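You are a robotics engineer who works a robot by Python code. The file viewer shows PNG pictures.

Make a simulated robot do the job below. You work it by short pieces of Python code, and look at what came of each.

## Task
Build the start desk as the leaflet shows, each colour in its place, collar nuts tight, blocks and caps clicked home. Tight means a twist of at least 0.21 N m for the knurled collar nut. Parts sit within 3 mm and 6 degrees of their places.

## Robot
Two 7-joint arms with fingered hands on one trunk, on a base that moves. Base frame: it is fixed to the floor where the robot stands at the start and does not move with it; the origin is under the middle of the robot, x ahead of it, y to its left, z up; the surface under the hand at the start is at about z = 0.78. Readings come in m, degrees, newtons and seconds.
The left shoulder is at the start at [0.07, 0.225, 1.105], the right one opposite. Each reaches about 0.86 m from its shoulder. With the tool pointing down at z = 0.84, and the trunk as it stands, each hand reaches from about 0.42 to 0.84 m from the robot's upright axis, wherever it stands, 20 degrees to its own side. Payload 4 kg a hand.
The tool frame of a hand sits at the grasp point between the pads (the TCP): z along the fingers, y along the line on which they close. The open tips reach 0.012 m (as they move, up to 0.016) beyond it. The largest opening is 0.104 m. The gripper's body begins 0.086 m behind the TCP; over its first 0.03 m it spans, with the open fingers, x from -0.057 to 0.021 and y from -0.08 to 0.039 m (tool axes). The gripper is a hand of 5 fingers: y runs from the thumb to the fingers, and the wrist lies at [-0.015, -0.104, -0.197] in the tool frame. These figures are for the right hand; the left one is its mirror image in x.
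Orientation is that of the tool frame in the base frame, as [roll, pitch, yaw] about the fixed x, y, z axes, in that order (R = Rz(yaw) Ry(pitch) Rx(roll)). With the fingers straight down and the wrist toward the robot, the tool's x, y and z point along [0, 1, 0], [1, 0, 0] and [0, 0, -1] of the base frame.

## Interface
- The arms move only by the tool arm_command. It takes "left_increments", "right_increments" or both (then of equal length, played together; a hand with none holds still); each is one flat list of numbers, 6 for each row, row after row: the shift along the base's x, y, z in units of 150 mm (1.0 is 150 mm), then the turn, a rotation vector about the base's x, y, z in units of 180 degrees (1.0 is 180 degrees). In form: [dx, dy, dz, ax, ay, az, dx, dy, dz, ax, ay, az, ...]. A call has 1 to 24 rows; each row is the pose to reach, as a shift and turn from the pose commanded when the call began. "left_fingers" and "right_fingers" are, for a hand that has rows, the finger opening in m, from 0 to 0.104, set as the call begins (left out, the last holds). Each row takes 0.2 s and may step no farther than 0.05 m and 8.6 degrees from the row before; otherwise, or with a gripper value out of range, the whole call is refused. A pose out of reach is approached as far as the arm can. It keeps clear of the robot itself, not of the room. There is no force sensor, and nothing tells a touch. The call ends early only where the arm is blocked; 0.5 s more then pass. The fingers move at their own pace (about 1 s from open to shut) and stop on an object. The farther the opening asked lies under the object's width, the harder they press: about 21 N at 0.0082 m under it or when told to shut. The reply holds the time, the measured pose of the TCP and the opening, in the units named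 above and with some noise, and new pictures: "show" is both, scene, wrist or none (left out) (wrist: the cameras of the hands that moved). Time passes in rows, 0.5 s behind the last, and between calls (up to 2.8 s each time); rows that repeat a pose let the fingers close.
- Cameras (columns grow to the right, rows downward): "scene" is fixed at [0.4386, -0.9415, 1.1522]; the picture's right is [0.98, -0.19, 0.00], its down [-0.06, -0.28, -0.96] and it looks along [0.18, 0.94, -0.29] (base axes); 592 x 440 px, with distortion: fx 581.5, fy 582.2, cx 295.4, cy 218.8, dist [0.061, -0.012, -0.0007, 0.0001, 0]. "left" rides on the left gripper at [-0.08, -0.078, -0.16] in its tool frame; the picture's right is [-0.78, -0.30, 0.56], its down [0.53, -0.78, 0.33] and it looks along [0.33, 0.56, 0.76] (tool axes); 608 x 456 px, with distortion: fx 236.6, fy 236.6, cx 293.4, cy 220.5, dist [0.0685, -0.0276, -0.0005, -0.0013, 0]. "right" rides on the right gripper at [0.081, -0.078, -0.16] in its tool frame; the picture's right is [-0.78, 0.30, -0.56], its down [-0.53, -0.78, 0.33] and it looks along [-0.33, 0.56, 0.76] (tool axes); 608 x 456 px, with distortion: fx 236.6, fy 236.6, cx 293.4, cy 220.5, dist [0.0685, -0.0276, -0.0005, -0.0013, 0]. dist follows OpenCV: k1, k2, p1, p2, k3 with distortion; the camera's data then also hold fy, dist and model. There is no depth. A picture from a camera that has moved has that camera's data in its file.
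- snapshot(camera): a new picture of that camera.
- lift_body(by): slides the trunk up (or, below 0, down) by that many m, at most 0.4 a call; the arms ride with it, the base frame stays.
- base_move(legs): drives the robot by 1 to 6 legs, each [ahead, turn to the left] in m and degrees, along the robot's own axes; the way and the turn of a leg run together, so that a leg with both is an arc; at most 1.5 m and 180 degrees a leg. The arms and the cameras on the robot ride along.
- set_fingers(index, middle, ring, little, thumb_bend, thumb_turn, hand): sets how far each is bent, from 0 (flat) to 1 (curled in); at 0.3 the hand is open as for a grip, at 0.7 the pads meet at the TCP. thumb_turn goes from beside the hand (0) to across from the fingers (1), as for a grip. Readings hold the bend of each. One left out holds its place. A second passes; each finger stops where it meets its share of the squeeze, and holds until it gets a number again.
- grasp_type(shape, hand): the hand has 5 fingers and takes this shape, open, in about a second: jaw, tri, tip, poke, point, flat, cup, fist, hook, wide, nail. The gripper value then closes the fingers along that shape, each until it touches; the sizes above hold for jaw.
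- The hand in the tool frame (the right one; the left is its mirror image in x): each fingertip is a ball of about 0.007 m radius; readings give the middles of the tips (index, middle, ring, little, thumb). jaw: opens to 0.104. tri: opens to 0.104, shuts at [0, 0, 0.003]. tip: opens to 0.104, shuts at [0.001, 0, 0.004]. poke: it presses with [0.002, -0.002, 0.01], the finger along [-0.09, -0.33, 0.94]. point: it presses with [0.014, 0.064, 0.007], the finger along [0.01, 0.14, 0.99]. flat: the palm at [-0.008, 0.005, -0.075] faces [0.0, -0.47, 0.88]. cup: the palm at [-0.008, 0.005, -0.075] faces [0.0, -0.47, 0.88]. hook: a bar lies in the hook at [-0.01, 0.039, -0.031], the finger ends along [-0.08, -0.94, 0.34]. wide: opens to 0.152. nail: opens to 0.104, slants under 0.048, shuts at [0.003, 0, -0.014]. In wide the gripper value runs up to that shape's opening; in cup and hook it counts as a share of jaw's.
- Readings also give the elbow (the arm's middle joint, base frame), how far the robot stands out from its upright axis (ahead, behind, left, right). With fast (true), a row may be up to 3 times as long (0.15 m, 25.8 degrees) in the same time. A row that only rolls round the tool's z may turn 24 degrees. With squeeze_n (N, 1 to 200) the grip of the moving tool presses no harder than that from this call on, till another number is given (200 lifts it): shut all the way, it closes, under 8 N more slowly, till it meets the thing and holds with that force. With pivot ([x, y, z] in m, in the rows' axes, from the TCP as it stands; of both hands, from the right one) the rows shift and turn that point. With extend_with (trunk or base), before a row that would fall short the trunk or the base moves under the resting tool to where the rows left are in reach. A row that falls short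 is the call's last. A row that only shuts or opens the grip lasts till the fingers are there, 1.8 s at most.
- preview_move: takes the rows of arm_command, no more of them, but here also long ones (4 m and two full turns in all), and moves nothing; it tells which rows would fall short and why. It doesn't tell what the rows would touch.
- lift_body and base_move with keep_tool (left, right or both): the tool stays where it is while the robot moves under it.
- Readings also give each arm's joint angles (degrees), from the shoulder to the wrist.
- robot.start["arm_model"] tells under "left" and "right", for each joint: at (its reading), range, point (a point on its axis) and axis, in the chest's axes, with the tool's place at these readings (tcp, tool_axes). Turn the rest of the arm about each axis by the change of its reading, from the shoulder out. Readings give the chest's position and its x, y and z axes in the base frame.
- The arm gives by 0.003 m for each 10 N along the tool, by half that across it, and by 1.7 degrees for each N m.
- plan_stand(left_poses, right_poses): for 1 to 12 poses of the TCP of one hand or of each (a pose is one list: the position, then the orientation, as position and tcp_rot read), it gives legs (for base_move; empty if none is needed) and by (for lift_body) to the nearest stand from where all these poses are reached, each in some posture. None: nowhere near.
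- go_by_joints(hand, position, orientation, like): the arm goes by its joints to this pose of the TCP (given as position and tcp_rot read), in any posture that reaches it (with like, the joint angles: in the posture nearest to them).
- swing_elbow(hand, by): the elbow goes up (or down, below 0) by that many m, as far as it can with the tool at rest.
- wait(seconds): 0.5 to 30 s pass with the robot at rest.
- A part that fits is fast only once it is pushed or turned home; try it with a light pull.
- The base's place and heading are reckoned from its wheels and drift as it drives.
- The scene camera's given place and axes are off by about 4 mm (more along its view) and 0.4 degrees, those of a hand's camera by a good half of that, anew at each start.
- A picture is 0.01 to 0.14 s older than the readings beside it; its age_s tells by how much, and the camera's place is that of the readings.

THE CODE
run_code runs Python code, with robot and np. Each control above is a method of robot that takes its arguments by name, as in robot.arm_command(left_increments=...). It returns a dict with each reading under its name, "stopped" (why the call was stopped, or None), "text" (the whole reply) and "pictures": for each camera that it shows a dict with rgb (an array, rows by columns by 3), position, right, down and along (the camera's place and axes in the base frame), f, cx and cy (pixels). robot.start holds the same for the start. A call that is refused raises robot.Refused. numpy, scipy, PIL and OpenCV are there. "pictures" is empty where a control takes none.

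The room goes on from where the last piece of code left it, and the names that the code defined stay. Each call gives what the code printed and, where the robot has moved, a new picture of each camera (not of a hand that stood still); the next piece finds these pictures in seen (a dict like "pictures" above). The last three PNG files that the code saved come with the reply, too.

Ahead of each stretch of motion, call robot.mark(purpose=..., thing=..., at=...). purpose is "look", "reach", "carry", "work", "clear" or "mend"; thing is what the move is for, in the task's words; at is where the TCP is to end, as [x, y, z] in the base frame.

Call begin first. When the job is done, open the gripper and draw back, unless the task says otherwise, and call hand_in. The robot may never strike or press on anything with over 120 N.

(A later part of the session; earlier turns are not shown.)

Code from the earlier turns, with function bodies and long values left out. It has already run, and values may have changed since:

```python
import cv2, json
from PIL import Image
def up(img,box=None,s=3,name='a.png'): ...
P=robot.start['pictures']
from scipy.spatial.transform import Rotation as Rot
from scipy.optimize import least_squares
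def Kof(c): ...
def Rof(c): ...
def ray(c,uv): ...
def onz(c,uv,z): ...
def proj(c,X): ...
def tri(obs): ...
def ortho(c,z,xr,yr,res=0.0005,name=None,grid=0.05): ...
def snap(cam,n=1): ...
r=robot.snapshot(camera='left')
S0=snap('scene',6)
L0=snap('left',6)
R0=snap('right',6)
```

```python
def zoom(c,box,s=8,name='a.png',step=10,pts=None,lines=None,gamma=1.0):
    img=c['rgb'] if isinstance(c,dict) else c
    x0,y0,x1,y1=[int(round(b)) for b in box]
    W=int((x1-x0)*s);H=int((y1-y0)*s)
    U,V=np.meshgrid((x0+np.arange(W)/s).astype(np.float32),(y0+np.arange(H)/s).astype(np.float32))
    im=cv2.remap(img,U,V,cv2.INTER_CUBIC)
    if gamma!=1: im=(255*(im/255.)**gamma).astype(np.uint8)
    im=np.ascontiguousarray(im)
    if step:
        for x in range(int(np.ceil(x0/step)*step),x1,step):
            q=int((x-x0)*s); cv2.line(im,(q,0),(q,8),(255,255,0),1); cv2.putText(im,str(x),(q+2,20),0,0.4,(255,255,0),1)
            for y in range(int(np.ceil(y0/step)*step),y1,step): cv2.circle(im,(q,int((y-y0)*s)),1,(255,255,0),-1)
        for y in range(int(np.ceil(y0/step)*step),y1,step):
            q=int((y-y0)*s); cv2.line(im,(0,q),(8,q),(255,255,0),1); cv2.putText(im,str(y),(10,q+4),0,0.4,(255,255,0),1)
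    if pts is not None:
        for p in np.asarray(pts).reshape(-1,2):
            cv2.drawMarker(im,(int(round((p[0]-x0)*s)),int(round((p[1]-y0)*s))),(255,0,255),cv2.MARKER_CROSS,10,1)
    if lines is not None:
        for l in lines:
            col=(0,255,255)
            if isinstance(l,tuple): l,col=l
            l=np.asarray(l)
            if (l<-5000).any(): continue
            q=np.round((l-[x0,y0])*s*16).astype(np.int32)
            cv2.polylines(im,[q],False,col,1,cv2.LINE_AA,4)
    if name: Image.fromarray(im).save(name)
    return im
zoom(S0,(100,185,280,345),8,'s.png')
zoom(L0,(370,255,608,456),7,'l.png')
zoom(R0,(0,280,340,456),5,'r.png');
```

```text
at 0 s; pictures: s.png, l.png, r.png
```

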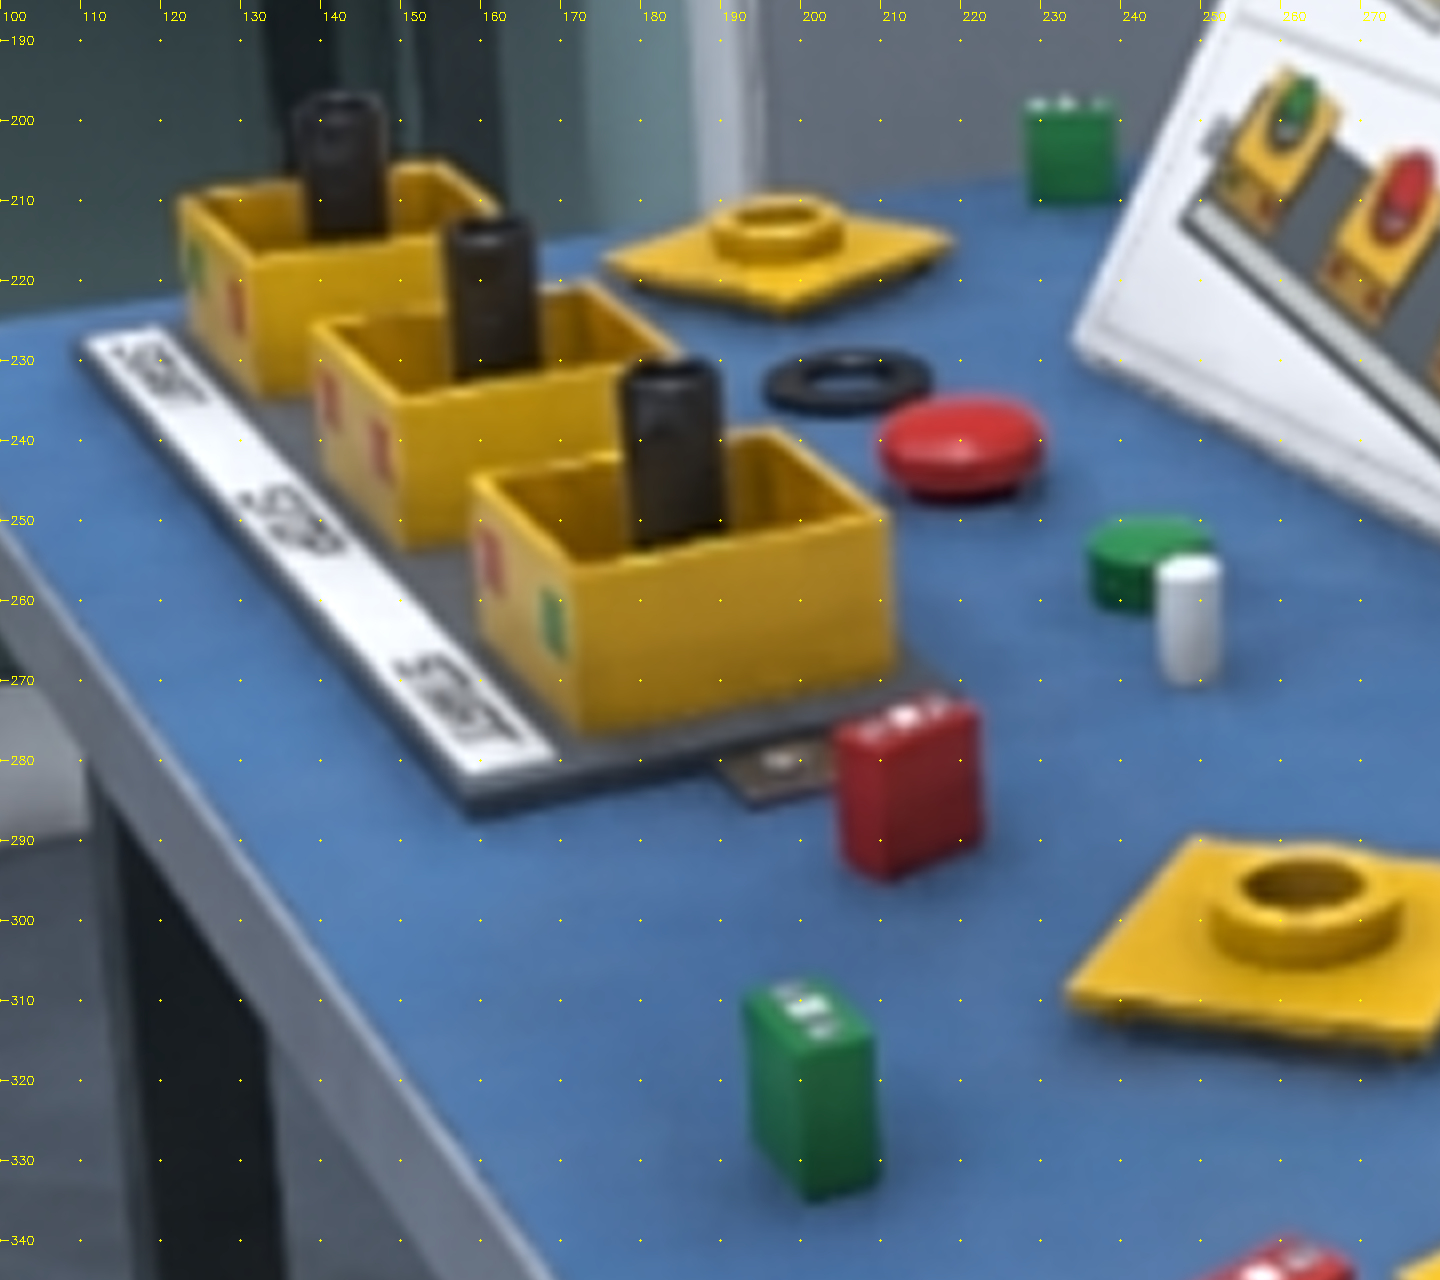

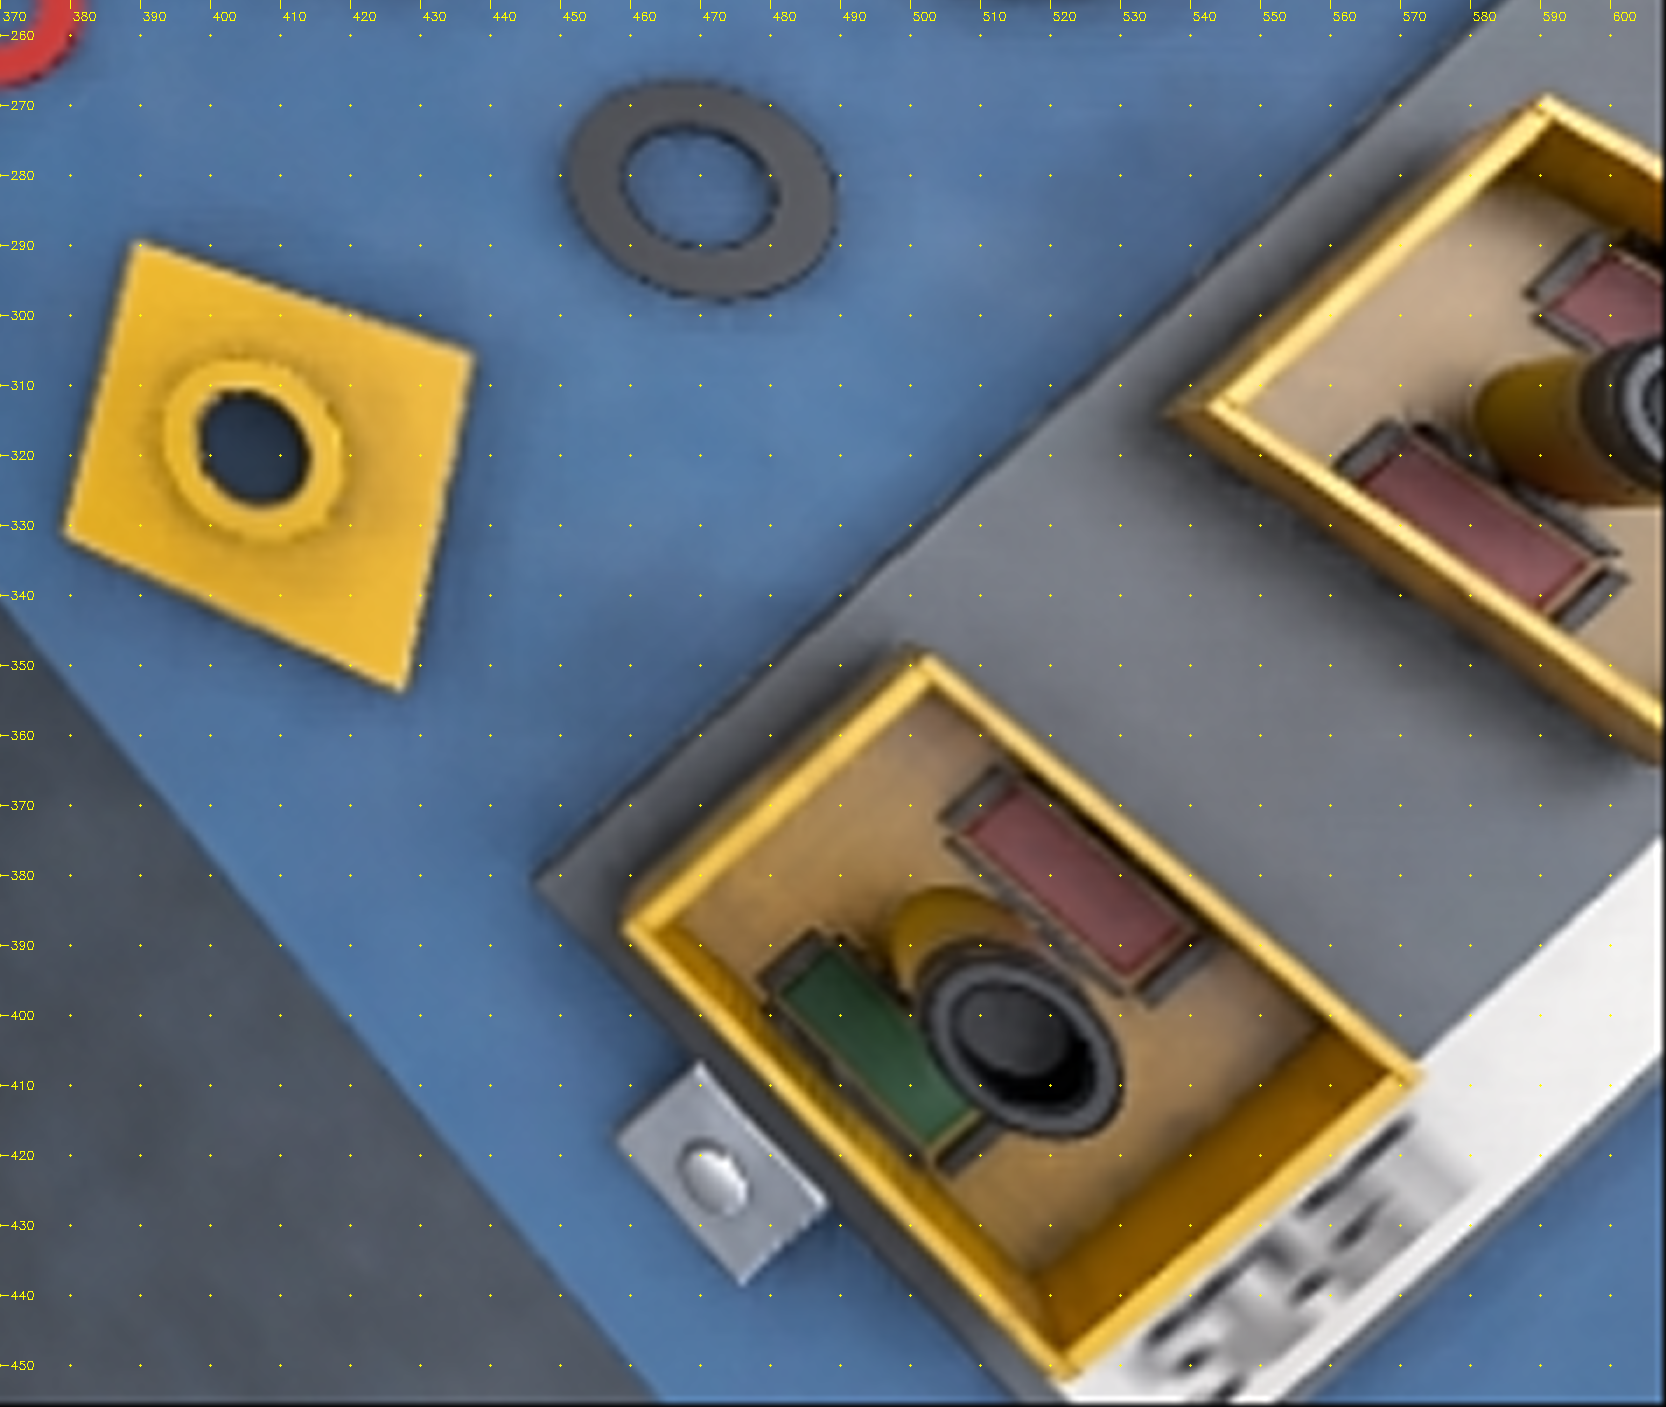

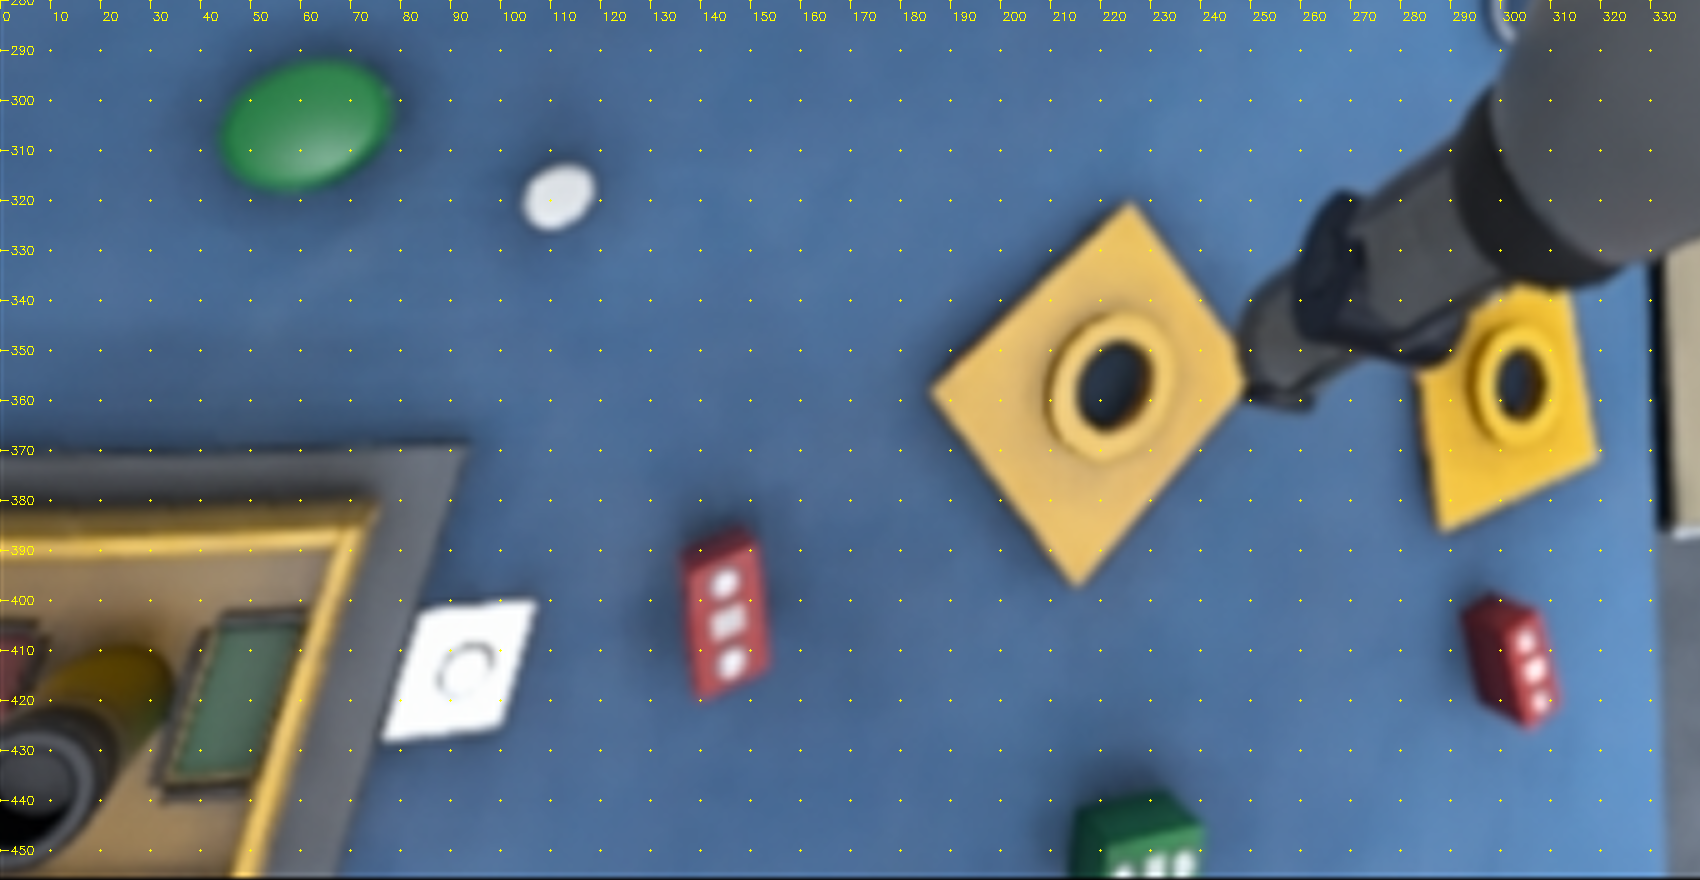

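```python
def corr(c,d):
    # camera corrected by d=(t in camera axes, rotvec in camera axes)
    c=dict(c); R=Rof(c); U,_,Vt=np.linalg.svd(R); R=U@Vt
    c['position']=np.asarray(c['position'])+np.asarray(d[:3])@R
    R2=Rot.from_rotvec(d[3:6]).as_matrix().T@R
    c['right'],c['down'],c['along']=R2
    return c
def dk(p,u,v,z):
    # desk frame: u away from robot, v to left
    cs,sn=np.cos(p[2]),np.sin(p[2])
    return np.array([p[0]+u*cs-v*sn,p[1]+u*sn+v*cs,z])
def unpack(x):
    return dict(desk=x[0:3],pitch=x[3],hw=x[4],zt=x[5],zb=x[6],zs=x[7],lidA=x[8:11],lidC=x[11:14],lh=x[14],zl=x[15],cs=x[16:22],cl=x[22:28],cr=x[28:34],pin=x[34:37],lidB=x[37:40],lf=x[40:43],lf2=x[43:46],gc=x[46:49])
def resid(x,show=False):
    m=unpack(x); S=corr(S0,m['cs']);L=corr(L0,m['cl']);R=corr(R0,m['cr'])
    B=lambda i,a,b,z: dk(m['desk'],a*m['hw'],(1-i)*m['pitch']+b*m['hw'],z)
    zt,zb=m['zt'],m['zb']
    Ld=lambda n,a,b: dk(m[n],a*m['lh'],b*m['lh'],m['zl'])
    O=[(L,B(0,1,1,zt),(459,387.5)),(L,B(0,1,-1,zt),(502.5,348)),(L,B(0,-1,-1,zt),(573,408.5)),(L,B(0,-1,1,zt),(522.5,452.5)),
       (S,B(0,-1,1,zt),(122.3,209.7)),(S,B(0,1,1,zt),(154.7,205.2)),(S,B(0,-1,-1,zt),(131.5,217.3)),(S,B(0,-1,-1,zb),(132.5,234.8)),
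       (L,B(1,1,1,zt),(542.5,313)),(L,B(1,1,-1,zt),(591,268.5)),(L,B(1,1,1,zb),(536.5,313.7)),
       (S,B(1,-1,1,zt),(138.8,225.5)),(S,B(1,1,1,zt),(173.3,220.3)),(S,B(1,-1,-1,zt),(149.8,235.3)),(S,B(1,-1,-1,zb),(151,254)),
       (R,B(2,1,-1,zt),(73.5,385.3)),(R,B(2,1,-1,zb),(76.5,380.5)),
       (S,B(2,-1,1,zt),(158.8,245)),(S,B(2,1,1,zt),(196.7,238.5)),(S,B(2,1,-1,zt),(211,249.3)),(S,B(2,-1,-1,zt),(171.8,256.2)),(S,B(2,-1,-1,zb),(172.8,277)),(S,B(2,1,-1,zb),(212,269)),
       (L,B(0,0,0,m['zs']),(516.3,404.6)),(S,B(0,0,0,m['zs']),(142.3,197.8)),(S,B(1,0,0,m['zs']),(161,213.3)),(S,B(2,0,0,m['zs']),(183.7,231.3)),
       (R,Ld('lidA',1,1),(226,320)),(R,Ld('lidA',-1,1),(186,358.3)),(R,Ld('lidA',-1,-1),(215.3,397.5)),
       (S,Ld('lidA',1,1),(249,289.5)),(S,Ld('lidA',-1,1),(233,309)),(S,Ld('lidA',-1,-1),(278.7,314.3)),
       (L,Ld('lidC',1,1),(389,289)),(L,Ld('lidC',1,-1),(437.8,305.7)),(L,Ld('lidC',-1,-1),(427.6,354)),(L,Ld('lidC',-1,1),(379,331.6)),
       (S,Ld('lidC',-1,-1),(175,217.5)),(S,Ld('lidC',1,-1),(198,222.3)),(S,Ld('lidC',1,1),(219.5,214.8)),
       (R,m['pin'],(111.7,319.3)),(S,m['pin'],(248.7,256)),
       (R,Ld('lidB',-1,1),(288.2,386.6)),(R,Ld('lidB',-1,-1),(320,371.8)),(S,Ld('lidB',-1,1),(274.8,346.2)),(S,Ld('lidB',-1,-1),(313,365.5)),(S,Ld('lidB',1,-1),(351,346.5)),(S,Ld('lidB',1,1),(313,327)),
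       (L,m['lf'],(432.5,252)),(S,m['lf'],(234.5,229.5)),(R,m['lf2'],(263.5,263.5)),(S,m['lf2'],(370.5,297.5)),
       (L,m['gc'],(563.3,184.3)),(R,m['gc'],(61,305)),(S,m['gc'],(243.7,252.5))]
    r=np.array([proj(c,X)-np.array(uv) for c,X,uv in O])
    if show: print(np.round(r,1).tolist())
    return np.r_[r.ravel()/0.5,m['cs'][:3]/[0.004,0.004,0.008],m['cs'][3:]/0.007,m['cl'][:3]/0.0023,m['cl'][3:]/0.004,m['cr'][:3]/0.0023,m['cr'][3:]/0.004]
x0=np.r_[0.385,0.12,0.31,0.125,0.034,0.825,0.785,0.85,0.53,-0.163,-0.45,0.455,0.3,-0.78,0.034,0.785,np.zeros(18),0.528,-0.01,0.81,0.575,-0.31,0.55,0.527,0.213,0.78,0.69,-0.168,0.78,0.525,0.04,0.795]
so=least_squares(resid,x0,x_scale=0.01,loss='soft_l1');M0=unpack(so.x);resid(so.x,True)
J=so.jac;sd=unpack(np.sqrt(np.diag(np.linalg.inv(J.T@J))))
for k in M0: print(k,np.round(M0[k],4),np.round(sd[k],4))
print(np.degrees(M0['desk'][2]))
```

```text
[[0.2, -0.0], [0.2, 0.6], [0.3, -0.1], [-0.8, 0.0], [0.1, -0.1], [0.1, -0.1], [-0.6, 0.5], [0.0, -0.1], [0.2, -0.2], [0.1, -0.2], [-0.1, 0.3], [0.2, 0.1], [0.6, -0.2], [-0.5, 0.1], [-0.2, -0.2], [-0.6, 0.3], [0.2, -0.5], [0.3, -0.2], [0.1, -0.3], [0.1, 0.2], [-0.2, 0.7], [0.3, 0.0], [0.1, 0.0], [-0.3, -0.2], [-0.2, 0.1], [-0.0, -0.3], [0.0, 0.0], [-0.6, 0.2], [-0.1, 0.8], [0.7, -0.2], [42.6, 5.1], [15.4, -18.4], [-45.1, -4.5], [0.4, 0.5], [-0.1, 0.0], [-0.1, -0.1], [-0.0, -0.1], [-0.2, 0.2], [0.5, 0.3], [-0.0, -0.0], [0.0, -0.1], [-0.2, 0.0], [0.3, -0.3], [-0.5, 0.2], [-0.3, -0.7], [0.0, 0.9], [0.5, -0.5], [-0.2, 0.5], [0.0, 0.0], [0.0, -0.0], [0.3, -0.5], [-0.4, 0.2], [-0.2, 0.0], [0.2, 0.1], [-0.4, -0.2]]
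desk [0.3837 0.1204 0.3261] [0.0022 0.0022 0.0032]
pitch 0.1255 0.0009
hw 0.0337 0.0003
zt 0.8238 0.0031
zb 0.789 0.0033
zs 0.8518 0.003
lidA [ 0.5337 -0.1636 -0.4258] [0.0022 0.0027 0.0179]
lidC [ 0.4517  0.3015 -0.7665] [0.0023 0.0028 0.0083]
lh 0.0342 0.0003
zl 0.7881 0.0033
cs [-0.0034 -0.0022 -0.0016 -0.002  -0.006   0.0059] [0.0037 0.0034 0.0069 0.0026 0.0032 0.004 ]
cl [ 0.0001  0.0009  0.0011 -0.0019  0.0001  0.0008] [0.002  0.0022 0.0021 0.0038 0.0034 0.0033]
cr [ 0.0015 -0.0004  0.0005  0.0028  0.0028 -0.0009] [0.0024 0.0019 0.0019 0.0043 0.0045 0.0034]
pin [ 0.5293 -0.0123  0.8047] [0.0021 0.0023 0.0033]
lidB [ 0.5773 -0.303   0.5703] [0.0024 0.0035 0.0088]
lf [0.525  0.2147 0.7801] [0.0023 0.0025 0.0036]
lf2 [ 0.6949 -0.1707  0.7832] [0.0029 0.0031 0.0035]
gc [0.5255 0.04   0.7927] [0.0021 0.0022 0.0034]
18.68321460648431
at 0 s; pictures: none, as the robot has not moved
```

```python
AM=robot.start['arm_model']
def rodr(a,t):
    K=np.array([[0,-a[2],a[1]],[a[2],0,-a[0]],[-a[1],a[0],0]]);return np.eye(3)+np.sin(t)*K+(1-np.cos(t))*K@K
def fk(h,q,full=False):
    A=AM[h];R=np.eye(3);t=np.zeros(3);pts=[]
    for i in range(7):
        a=np.array(A['axis'][i]);a=a/np.linalg.norm(a);p=np.array(A['point'][i])
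        pts.append(R@p+t)
        Ri=rodr(a,np.radians(q[i]-A['at'][i]));ti=p-Ri@p
        t=R@ti+t;R=R@Ri
    P=R@np.array(A['tcp'])+t;RR=R@np.array(A['tool_axes']).T
    return (P,RR,np.array(pts)) if full else (P,RR)
def Rt(yaw,tilt=0,side=0):
    # tool down; yaw 90 = wrist toward -x ; tilt>0: fingers lean toward +tool y (forward); side about tool y
    return (Rot.from_euler('xyz',[180,0,yaw],degrees=True)*Rot.from_euler('x',-tilt,degrees=True)*Rot.from_euler('y',side,degrees=True)).as_matrix()
def rpy(R): return Rot.from_matrix(R).as_euler('xyz',degrees=True)
def ik(h,P,R,zc=1.1046,q0=None,w=0.002):
    A=AM[h];rg=np.array(A['range']);q0=np.array(A['at'] if q0 is None else q0,float)
    Pc=np.array(P)-[0,0,zc]
    def f(q):
        p,r=fk(h,q)
        return np.r_[(p-Pc)*1000,Rot.from_matrix(r@R.T).as_rotvec()*200,w*(q-q0)]
    s=least_squares(f,np.clip(q0,rg[:,0]+2.1,rg[:,1]-2.1),bounds=(rg[:,0]+2,rg[:,1]-2),max_nfev=60)
    return s.x,np.linalg.norm(s.fun[:6])
def cur(): 
    return LAST
LAST=robot.start
def poseof(h,r=None):
    r=r or LAST
    return np.array(r[h+'_position']),Rot.from_euler('xyz',r[h+'_tcp_rot'],degrees=True).as_matrix()
def prev(h,poses):
    p0,R0_=poseof(h);rows=[]
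    for P,R in poses: rows+=list((np.array(P)-p0)/0.15)+list(Rot.from_matrix(R@R0_.T).as_rotvec()/np.pi)
    return robot.preview_move(**{h+'_increments':rows})
D=M0['desk']
for i in range(3):
    b=dk(D,0,(1-i)*0.125,0.83);print(b)
    for h in ('left','right'):
        print(h,prev(h,[(b+[0,0,0.1],Rt(108.7)),(b,Rt(108.7))])['text'])
print(Rt(90,20))
```

```text
[0.34367187 0.23882921 0.83      ]
left left hand would fall short: row 1, 2 (row 1: joint 4 at its end (1 is at the shoulder); short by 0.078 m and 7.0 degrees; the last pose is in reach with the trunk moved by 0.1 m; with extend_with the robot looks for a place from which the rows are in reach)
left fingertips at the last pose, as now bent (base frame): [[0.4, 0.252, 0.827], [0.396, 0.268, 0.826], [0.391, 0.285, 0.83], [0.384, 0.298, 0.849], [0.288, 0.22, 0.828]]
right every row is in reach
right fingertips at the last pose, as now bent (base frame): [[0.396, 0.263, 0.827], [0.402, 0.247, 0.826], [0.408, 0.231, 0.83], [0.411, 0.216, 0.849], [0.287, 0.22, 0.828]]
[0.38371381 0.12041619 0.83      ]
left every row is in reach
left fingertips at the last pose, as now bent (base frame): [[0.44, 0.133, 0.827], [0.436, 0.15, 0.826], [0.431, 0.166, 0.83], [0.424, 0.18, 0.849], [0.328, 0.102, 0.828]]
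right every row is in reach
right fingertips at the last pose, as now bent (base frame): [[0.436, 0.145, 0.827], [0.442, 0.129, 0.826], [0.448, 0.113, 0.83], [0.451, 0.098, 0.849], [0.327, 0.101, 0.828]]
[0.42375574 0.00200317 0.83      ]
left every row is in reach
left fingertips at the last pose, as now bent (base frame): [[0.48, 0.015, 0.827], [0.476, 0.031, 0.826], [0.471, 0.048, 0.83], [0.464, 0.061, 0.849], [0.368, -0.017, 0.828]]
right every row is in reach
right fingertips at the last pose, as now bent (base frame): [[0.476, 0.026, 0.827], [0.482, 0.01, 0.826], [0.488, -0.006, 0.83], [0.491, -0.021, 0.849], [0.367, -0.017, 0.828]]
[[ 1.73472348e-16  9.39692621e-01  3.42020143e-01]
 [ 1.00000000e+00 -1.59594560e-16 -8.32667268e-17]
 [-2.77555756e-17  3.42020143e-01 -9.39692621e-01]]
at 0 s; pictures: scene
```

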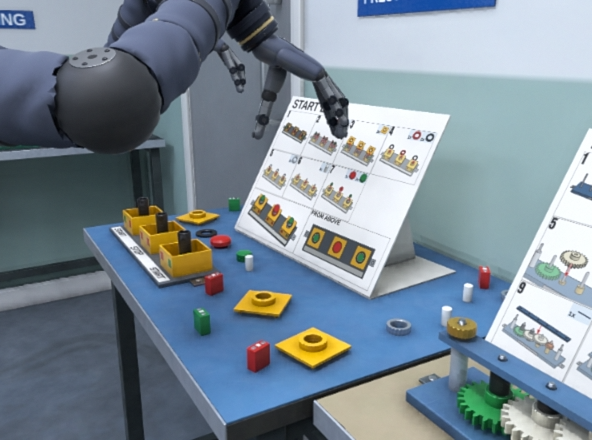

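```python
S1=corr(S0,M0['cs']);L1=corr(L0,M0['cl']);R1=corr(R0,M0['cr'])
zoom(S1,(370,250,520,350),10,'s.png')
zoom(L1,(280,195,400,305),12,'l.png')
for h in ('right',):
    q=np.array(AM[h]['at']);q[3]=2
    P,R,pts=fk(h,q,True);print(np.linalg.norm(pts[5]-pts[1]),pts)
def ps(**k):
    r=robot.plan_stand(**k);print(r['text'] if isinstance(r,dict) else r)
ps(right_poses=[[0.915,-0.205,0.79,180,0,90]])
ps(right_poses=[[0.9,-0.155,0.81,180,0,135]])
ps(right_poses=[[0.9,-0.155,0.81,180,0,165]])
ps(right_poses=[[0.915,-0.205,0.79,180,0,90],[0.9,-0.155,0.81,180,0,135]],left_poses=[[0.715,0.358,0.79,180,0,110],[0.685,0.415,0.79,180,0,110]])
```

```text
0.640581330792791 [[ 6.98000000e-02 -1.55100000e-01  1.00000000e-04]
 [ 6.98000000e-02 -2.25100000e-01  1.00000000e-04]
 [ 1.56500000e-01 -2.72800000e-01 -4.20000000e-03]
 [ 3.67800000e-01 -3.68100000e-01 -6.00000000e-03]
 [ 4.47637214e-01 -4.29281634e-01 -1.69071952e-02]
 [ 6.35408839e-01 -5.24932119e-01 -2.29604080e-02]
 [ 6.24191148e-01 -5.29788627e-01 -7.65644911e-02]]
legs: [[0.0, -14.0], [0.3092, 0.0], [0.0, 14.0]]
by: 0.0
legs: [[0.0, -14.0], [0.3092, 0.0], [0.0, 14.0]]
by: 0.0
legs: [[0.0, -14.0], [0.3092, 0.0], [0.0, 29.0]]
by: 0.0
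legs: [[0.0, -14.0], [0.3092, 0.0], [0.0, 14.0]]
by: 0.0
at 0 s; pictures: scene, s.png, l.png
```

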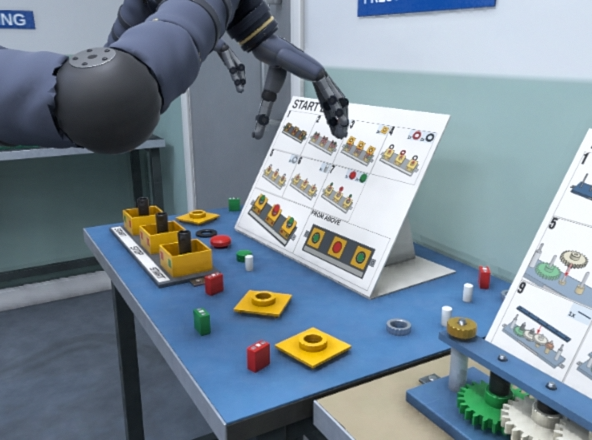

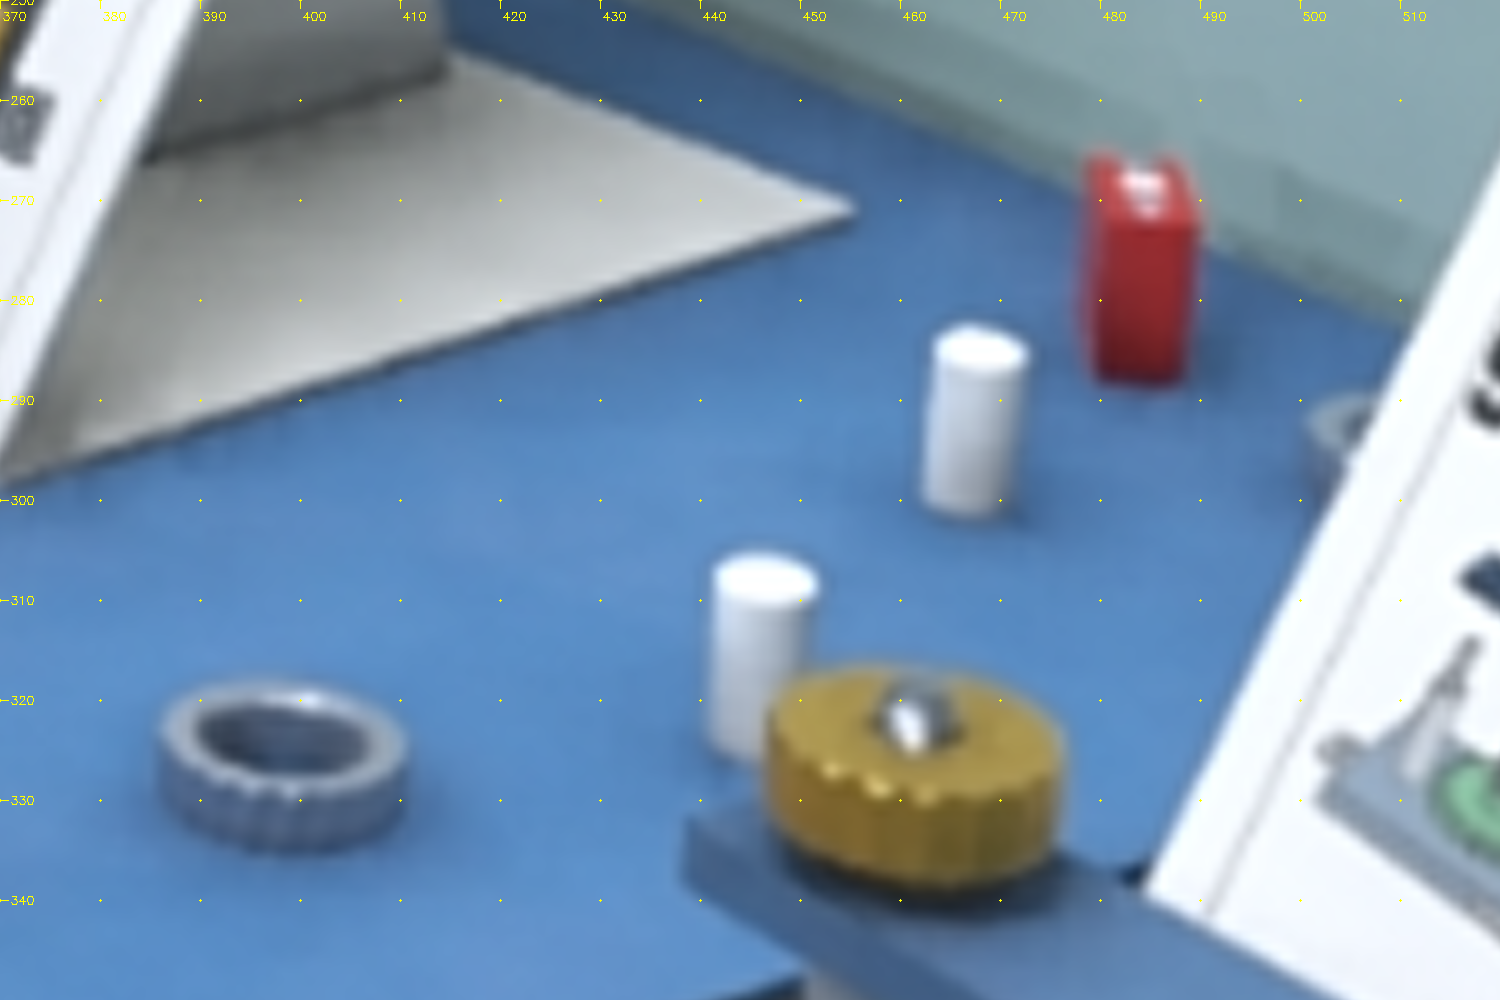

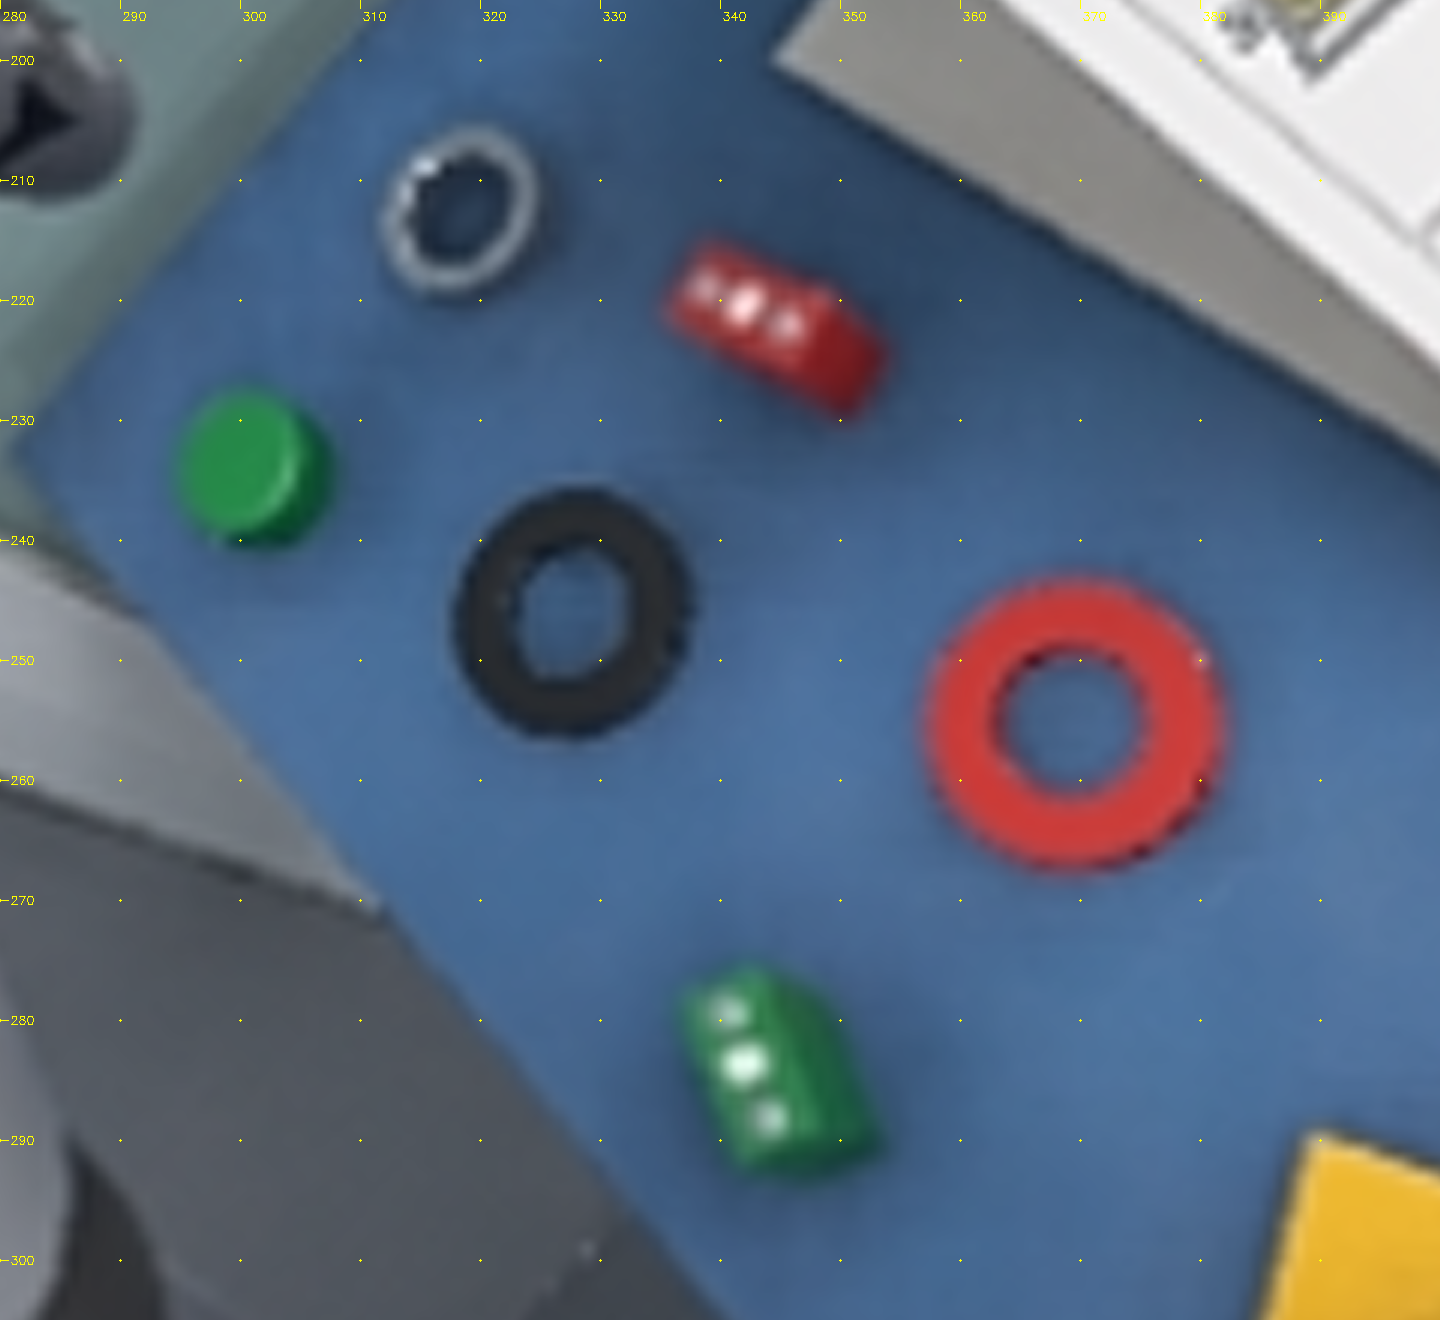

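```python
from scipy.ndimage import map_coordinates, gaussian_filter
from scipy.spatial import ConvexHull
def seg(a,b,n=8,m=0.15):
    t=np.linspace(m,1-m,n)[:,None];a=np.asarray(a,float);b=np.asarray(b,float)
    return a+(b-a)*t,np.tile((b-a)/np.linalg.norm(b-a),(n,1))
def circ(c,r,n=36,a0=0,a1=360,R=None):
    t=np.radians(np.linspace(a0,a1,n,endpoint=(a1-a0)<360))
    P=np.c_[np.cos(t),np.sin(t),0*t]*r;T=np.c_[-np.sin(t),np.cos(t),0*t]
    if R is not None: P=P@R.T;T=T@R.T
    return P+np.asarray(c,float),T
def boxv(c,ang,l,w,z0,z1,R=None):
    V=np.array([[a*l/2,b*w/2,z] for z in (z0,z1) for a,b in ((1,1),(-1,1),(-1,-1),(1,-1))])
    Rz=Rot.from_euler('z',ang).as_matrix()
    return V@Rz.T+[c[0],c[1],0]
def hull_idx(cam,V):
    uv=proj(cam,V);return list(ConvexHull(uv).vertices)
def hull_edges(V,idx,n=6):
    return [seg(V[idx[i]],V[idx[(i+1)%len(idx)]],n) for i in range(len(idx))]
def cyl_sil(cam,c,r,z0,z1,n=14,top_full=False,r0=None,sides=True,bottom=True):
    r0=r if r0 is None else r0
    d=np.asarray(cam['position'])[:2]-np.asarray(c[:2]);dist=np.linalg.norm(d);a=np.degrees(np.arctan2(d[1],d[0]))
    if dist<r*1.2: return [circ([c[0],c[1],z1],r,2*n)]
    b=np.degrees(np.arccos(r/dist))
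    E=[circ([c[0],c[1],z1],r,2*n if top_full else n,*((0,360) if top_full else (a+b,a+360-b)))]
    if bottom: E.append(circ([c[0],c[1],z0],r0,n,a-b,a+b))
    if sides:
        for s,(za,zb,ra,rb) in ((1,(z0,z1,r0,r)),(-1,(z1,z0,r,r0))):
            t=np.radians(a+s*b);e=np.array([np.cos(t),np.sin(t)])
            E.append(seg([*(c[:2]+ra*e),za],[*(c[:2]+rb*e),zb],5))
    return E
def cat(E): return np.vstack([e[0] for e in E]),np.vstack([e[1] for e in E])
def find_edges(cam,P,T,rng=2.5,w=None,thr=6,sign=0,mask=None):
    uv=proj(cam,P);t=proj(cam,P+T*1e-4)-uv;t/=np.linalg.norm(t,axis=1,keepdims=True)+1e-12
    n=np.c_[t[:,1],-t[:,0]]
    s=np.arange(-rng-1,rng+1.001,0.125)
    img=cam['rgb'].astype(float)
    prof=0
    for o in (-0.6,0,0.6):
        Q=uv[:,None]+n[:,None]*s[None,:,None]+t[:,None]*o
        q=Q.astype(np.float32)
        prof=prof+cv2.remap(img.astype(np.float32),q[...,0],q[...,1],cv2.INTER_CUBIC)/3
    from scipy.ndimage import gaussian_filter1d
    g=gaussian_filter1d(prof,4,axis=1,order=1,mode='nearest')*8
    if w is None: G=np.linalg.norm(g,axis=2)
    else:
        G=g@np.asarray(w,float)
        G=np.abs(G) if sign==0 else G*sign
    Gw=G*np.exp(-0.5*(s/(rng*1.0))**2)
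    loc=np.zeros_like(G,bool);loc[:,1:-1]=(G[:,1:-1]>=G[:,:-2])&(G[:,1:-1]>G[:,2:]);loc&=(np.abs(s)<=rng)[None]
    k=np.argmax(np.where(loc,Gw,-1e9),1);i=np.arange(len(k));k=np.clip(k,1,len(s)-2)
    a,b,c=G[i,k-1],G[i,k],G[i,k+1];off=s[k]+0.125*np.clip(0.5*(a-c)/(a-2*b+c-1e-9),-1,1)
    H,W=img.shape[:2]
    ok=loc[i,k]&(b>thr)&(uv[:,0]>2)&(uv[:,0]<W-3)&(uv[:,1]>2)&(uv[:,1]<H-3)
    e=uv+n*off[:,None]
    if mask is not None:
        ei=np.clip(np.round(e).astype(int),0,[W-1,H-1]);ok&=mask[ei[:,1],ei[:,0]]
    return e,n,ok
def efit(model,p0,sig=None,rngs=(3,2,1.5,1.2),sc=0.3,verbose=True):
    # model(p)-> list of (cam,(P,T),opts)
    p0=np.array(p0,float);p=p0.copy();sig=np.full(len(p),1.) if sig is None else np.array(sig,float)
    for rg in rngs:
        F=[find_edges(c,*E,rng=rg,**o) for c,E,o in model(p)]
        def f(p):
            r=[((proj(c,E[0])-e)*n).sum(1)[ok] for (c,E,o),(e,n,ok) in zip(model(p),F)]
            r=np.concatenate(r)/sc
            r=np.sign(r)*np.sqrt(np.log1p(r*r/2)*2)
            return np.r_[r,(p-p0)/sig]
        s=least_squares(f,p,x_scale=np.minimum(sig,0.003),diff_step=None,max_nfev=30);p=s.x
    r=np.concatenate([((proj(c,E[0])-e)*n).sum(1)[ok] for (c,E,o),(e,n,ok) in zip(model(p),F)])
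    sd=np.sqrt(np.diag(np.linalg.pinv(s.jac.T@s.jac)))
    if verbose: print('fit',np.round(p,4).tolist(),'sd',np.round(sd,4).tolist(),'n',len(r),'mad %.2f'%np.median(np.abs(r)))
    efit.last=[(c,proj(c,E[0]),e[ok]) for (c,E,o),(e,n,ok) in zip(model(p),F)]
    return p
def showfit(name=None,size=500,pad=8,gamma=1):
    ims=[];groups={}
    for c,uv,e in efit.last: groups.setdefault(id(c['rgb']),[c,[],[]]);groups[id(c['rgb'])][1].append(uv);groups[id(c['rgb'])][2].append(e)
    for c,uv,e in groups.values():
        uv=np.vstack(uv);e=np.vstack(e);H,W=c['rgb'].shape[:2];uv=uv[(uv[:,0]>0)&(uv[:,0]<W)&(uv[:,1]>0)&(uv[:,1]<H)]
        if not len(uv): continue
        m=(uv.min(0)+uv.max(0))/2;h=int((uv.max(0)-uv.min(0)).max()/2+pad);x0,y0=int(m[0])-h,int(m[1])-h;s=size/(2*h)
        im=zoom(c,(x0,y0,x0+2*h,y0+2*h),s,None,step=0,gamma=gamma)
        for p in e: cv2.circle(im,(int((p[0]-x0)*s),int((p[1]-y0)*s)),1,(255,0,255),-1)
        for p in uv: cv2.circle(im,(int((p[0]-x0)*s),int((p[1]-y0)*s)),2,(0,255,255),-1)
        ims.append(cv2.resize(im,(size,size)))
    im=np.hstack(ims)
    if name: Image.fromarray(im).save(name)
    return im
def sheet(ims,name,cols=4):
    h=ims[0].shape[0];T=[]
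    for im in ims: T+=[im[:,i:i+h] for i in range(0,im.shape[1],h)]
    while len(T)%cols: T.append(np.zeros_like(T[0]))
    Image.fromarray(np.vstack([np.hstack(T[i:i+cols]) for i in range(0,len(T),cols)])).save(name)
ZT=0.7815
RED=dict(w=[1,-.3,-.7]);GRN=dict(w=[-.2,.8,-1]);YEL=dict(w=[.6,.4,-1])
def fit_block(cams,p0,o,sig=(.01,.01,.5,.003,.003,.005,.005),**k):
    V=lambda p: boxv(p[:2],p[2],p[3],p[4],p[5],p[6])
    for it in range(2):
        idx=[hull_idx(c,V(p0 if it==0 else p)) for c in cams]
        mod=lambda p:[(c,cat(hull_edges(V(p),i)),o) for c,i in zip(cams,idx)]
        p=efit(mod,p0 if it==0 else p,sig,verbose=it==1,**k)
    return p
ims=[]
for nm,cams,ob,a,o in (('r1',[S1,R1],[(S1,(213.3,274.7)),(R1,(145.7,404.3))],35,RED),('r2',[S1,R1],[(S1,(258,344.5)),(R1,(307,413.7))],33,RED),('g1',[S1,R1],[(S1,(201,311)),(R1,(231.3,453.5))],95,GRN),('g2',[S1,L1],[(S1,(233.4,198)),(L1,(342,283.5))],0,GRN)):
    X,e=tri(ob);print(nm,X.round(4),e)
    p=fit_block(cams,[X[0],X[1],np.radians(a),0.028,0.013,X[2]-0.032,X[2]-0.001],o);print(np.degrees(p[2]));ims.append(showfit(size=400))
sheet(ims,'a.png')
```

```text
r1 [ 0.4656 -0.095   0.8094] [[0.1, 0.0], [-0.1, 0.1]]
fit [0.4656, -0.0952, 0.6733, 0.0257, 0.0135, 0.7811, 0.8092] sd [0.0001, 0.0001, 0.0092, 0.0002, 0.0002, 0.0002, 0.0002] n 72 mad 0.18
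38.5763416229229
r2 [ 0.5059 -0.3242  0.8094] [[0.2, -0.0], [-0.1, 0.2]]
fit [0.5057, -0.3247, 0.6702, 0.0249, 0.013, 0.7809, 0.8094] sd [0.0001, 0.0001, 0.0177, 0.0002, 0.0002, 0.0002, 0.0002] n 72 mad 0.18
38.40231971721555
g1 [ 0.4429 -0.2198  0.8096] [[0.5, 0.0], [-0.2, 0.7]]
fit [0.4425, -0.2199, 1.8857, 0.0253, 0.0138, 0.7809, 0.809] sd [0.0001, 0.0001, 0.0137, 0.0003, 0.0002, 0.0002, 0.0002] n 55 mad 0.15
108.04267538407505
g2 [0.5378 0.3671 0.8076] [[0.3, -0.1], [0.2, 0.4]]
fit [0.5387, 0.3684, -0.1629, 0.0256, 0.0151, 0.7784, 0.8034] sd [0.0001, 0.0002, 0.0239, 0.0002, 0.0005, 0.0003, 0.0003] n 71 mad 0.18
-9.333396385720157
at 0 s; pictures: a.png
```

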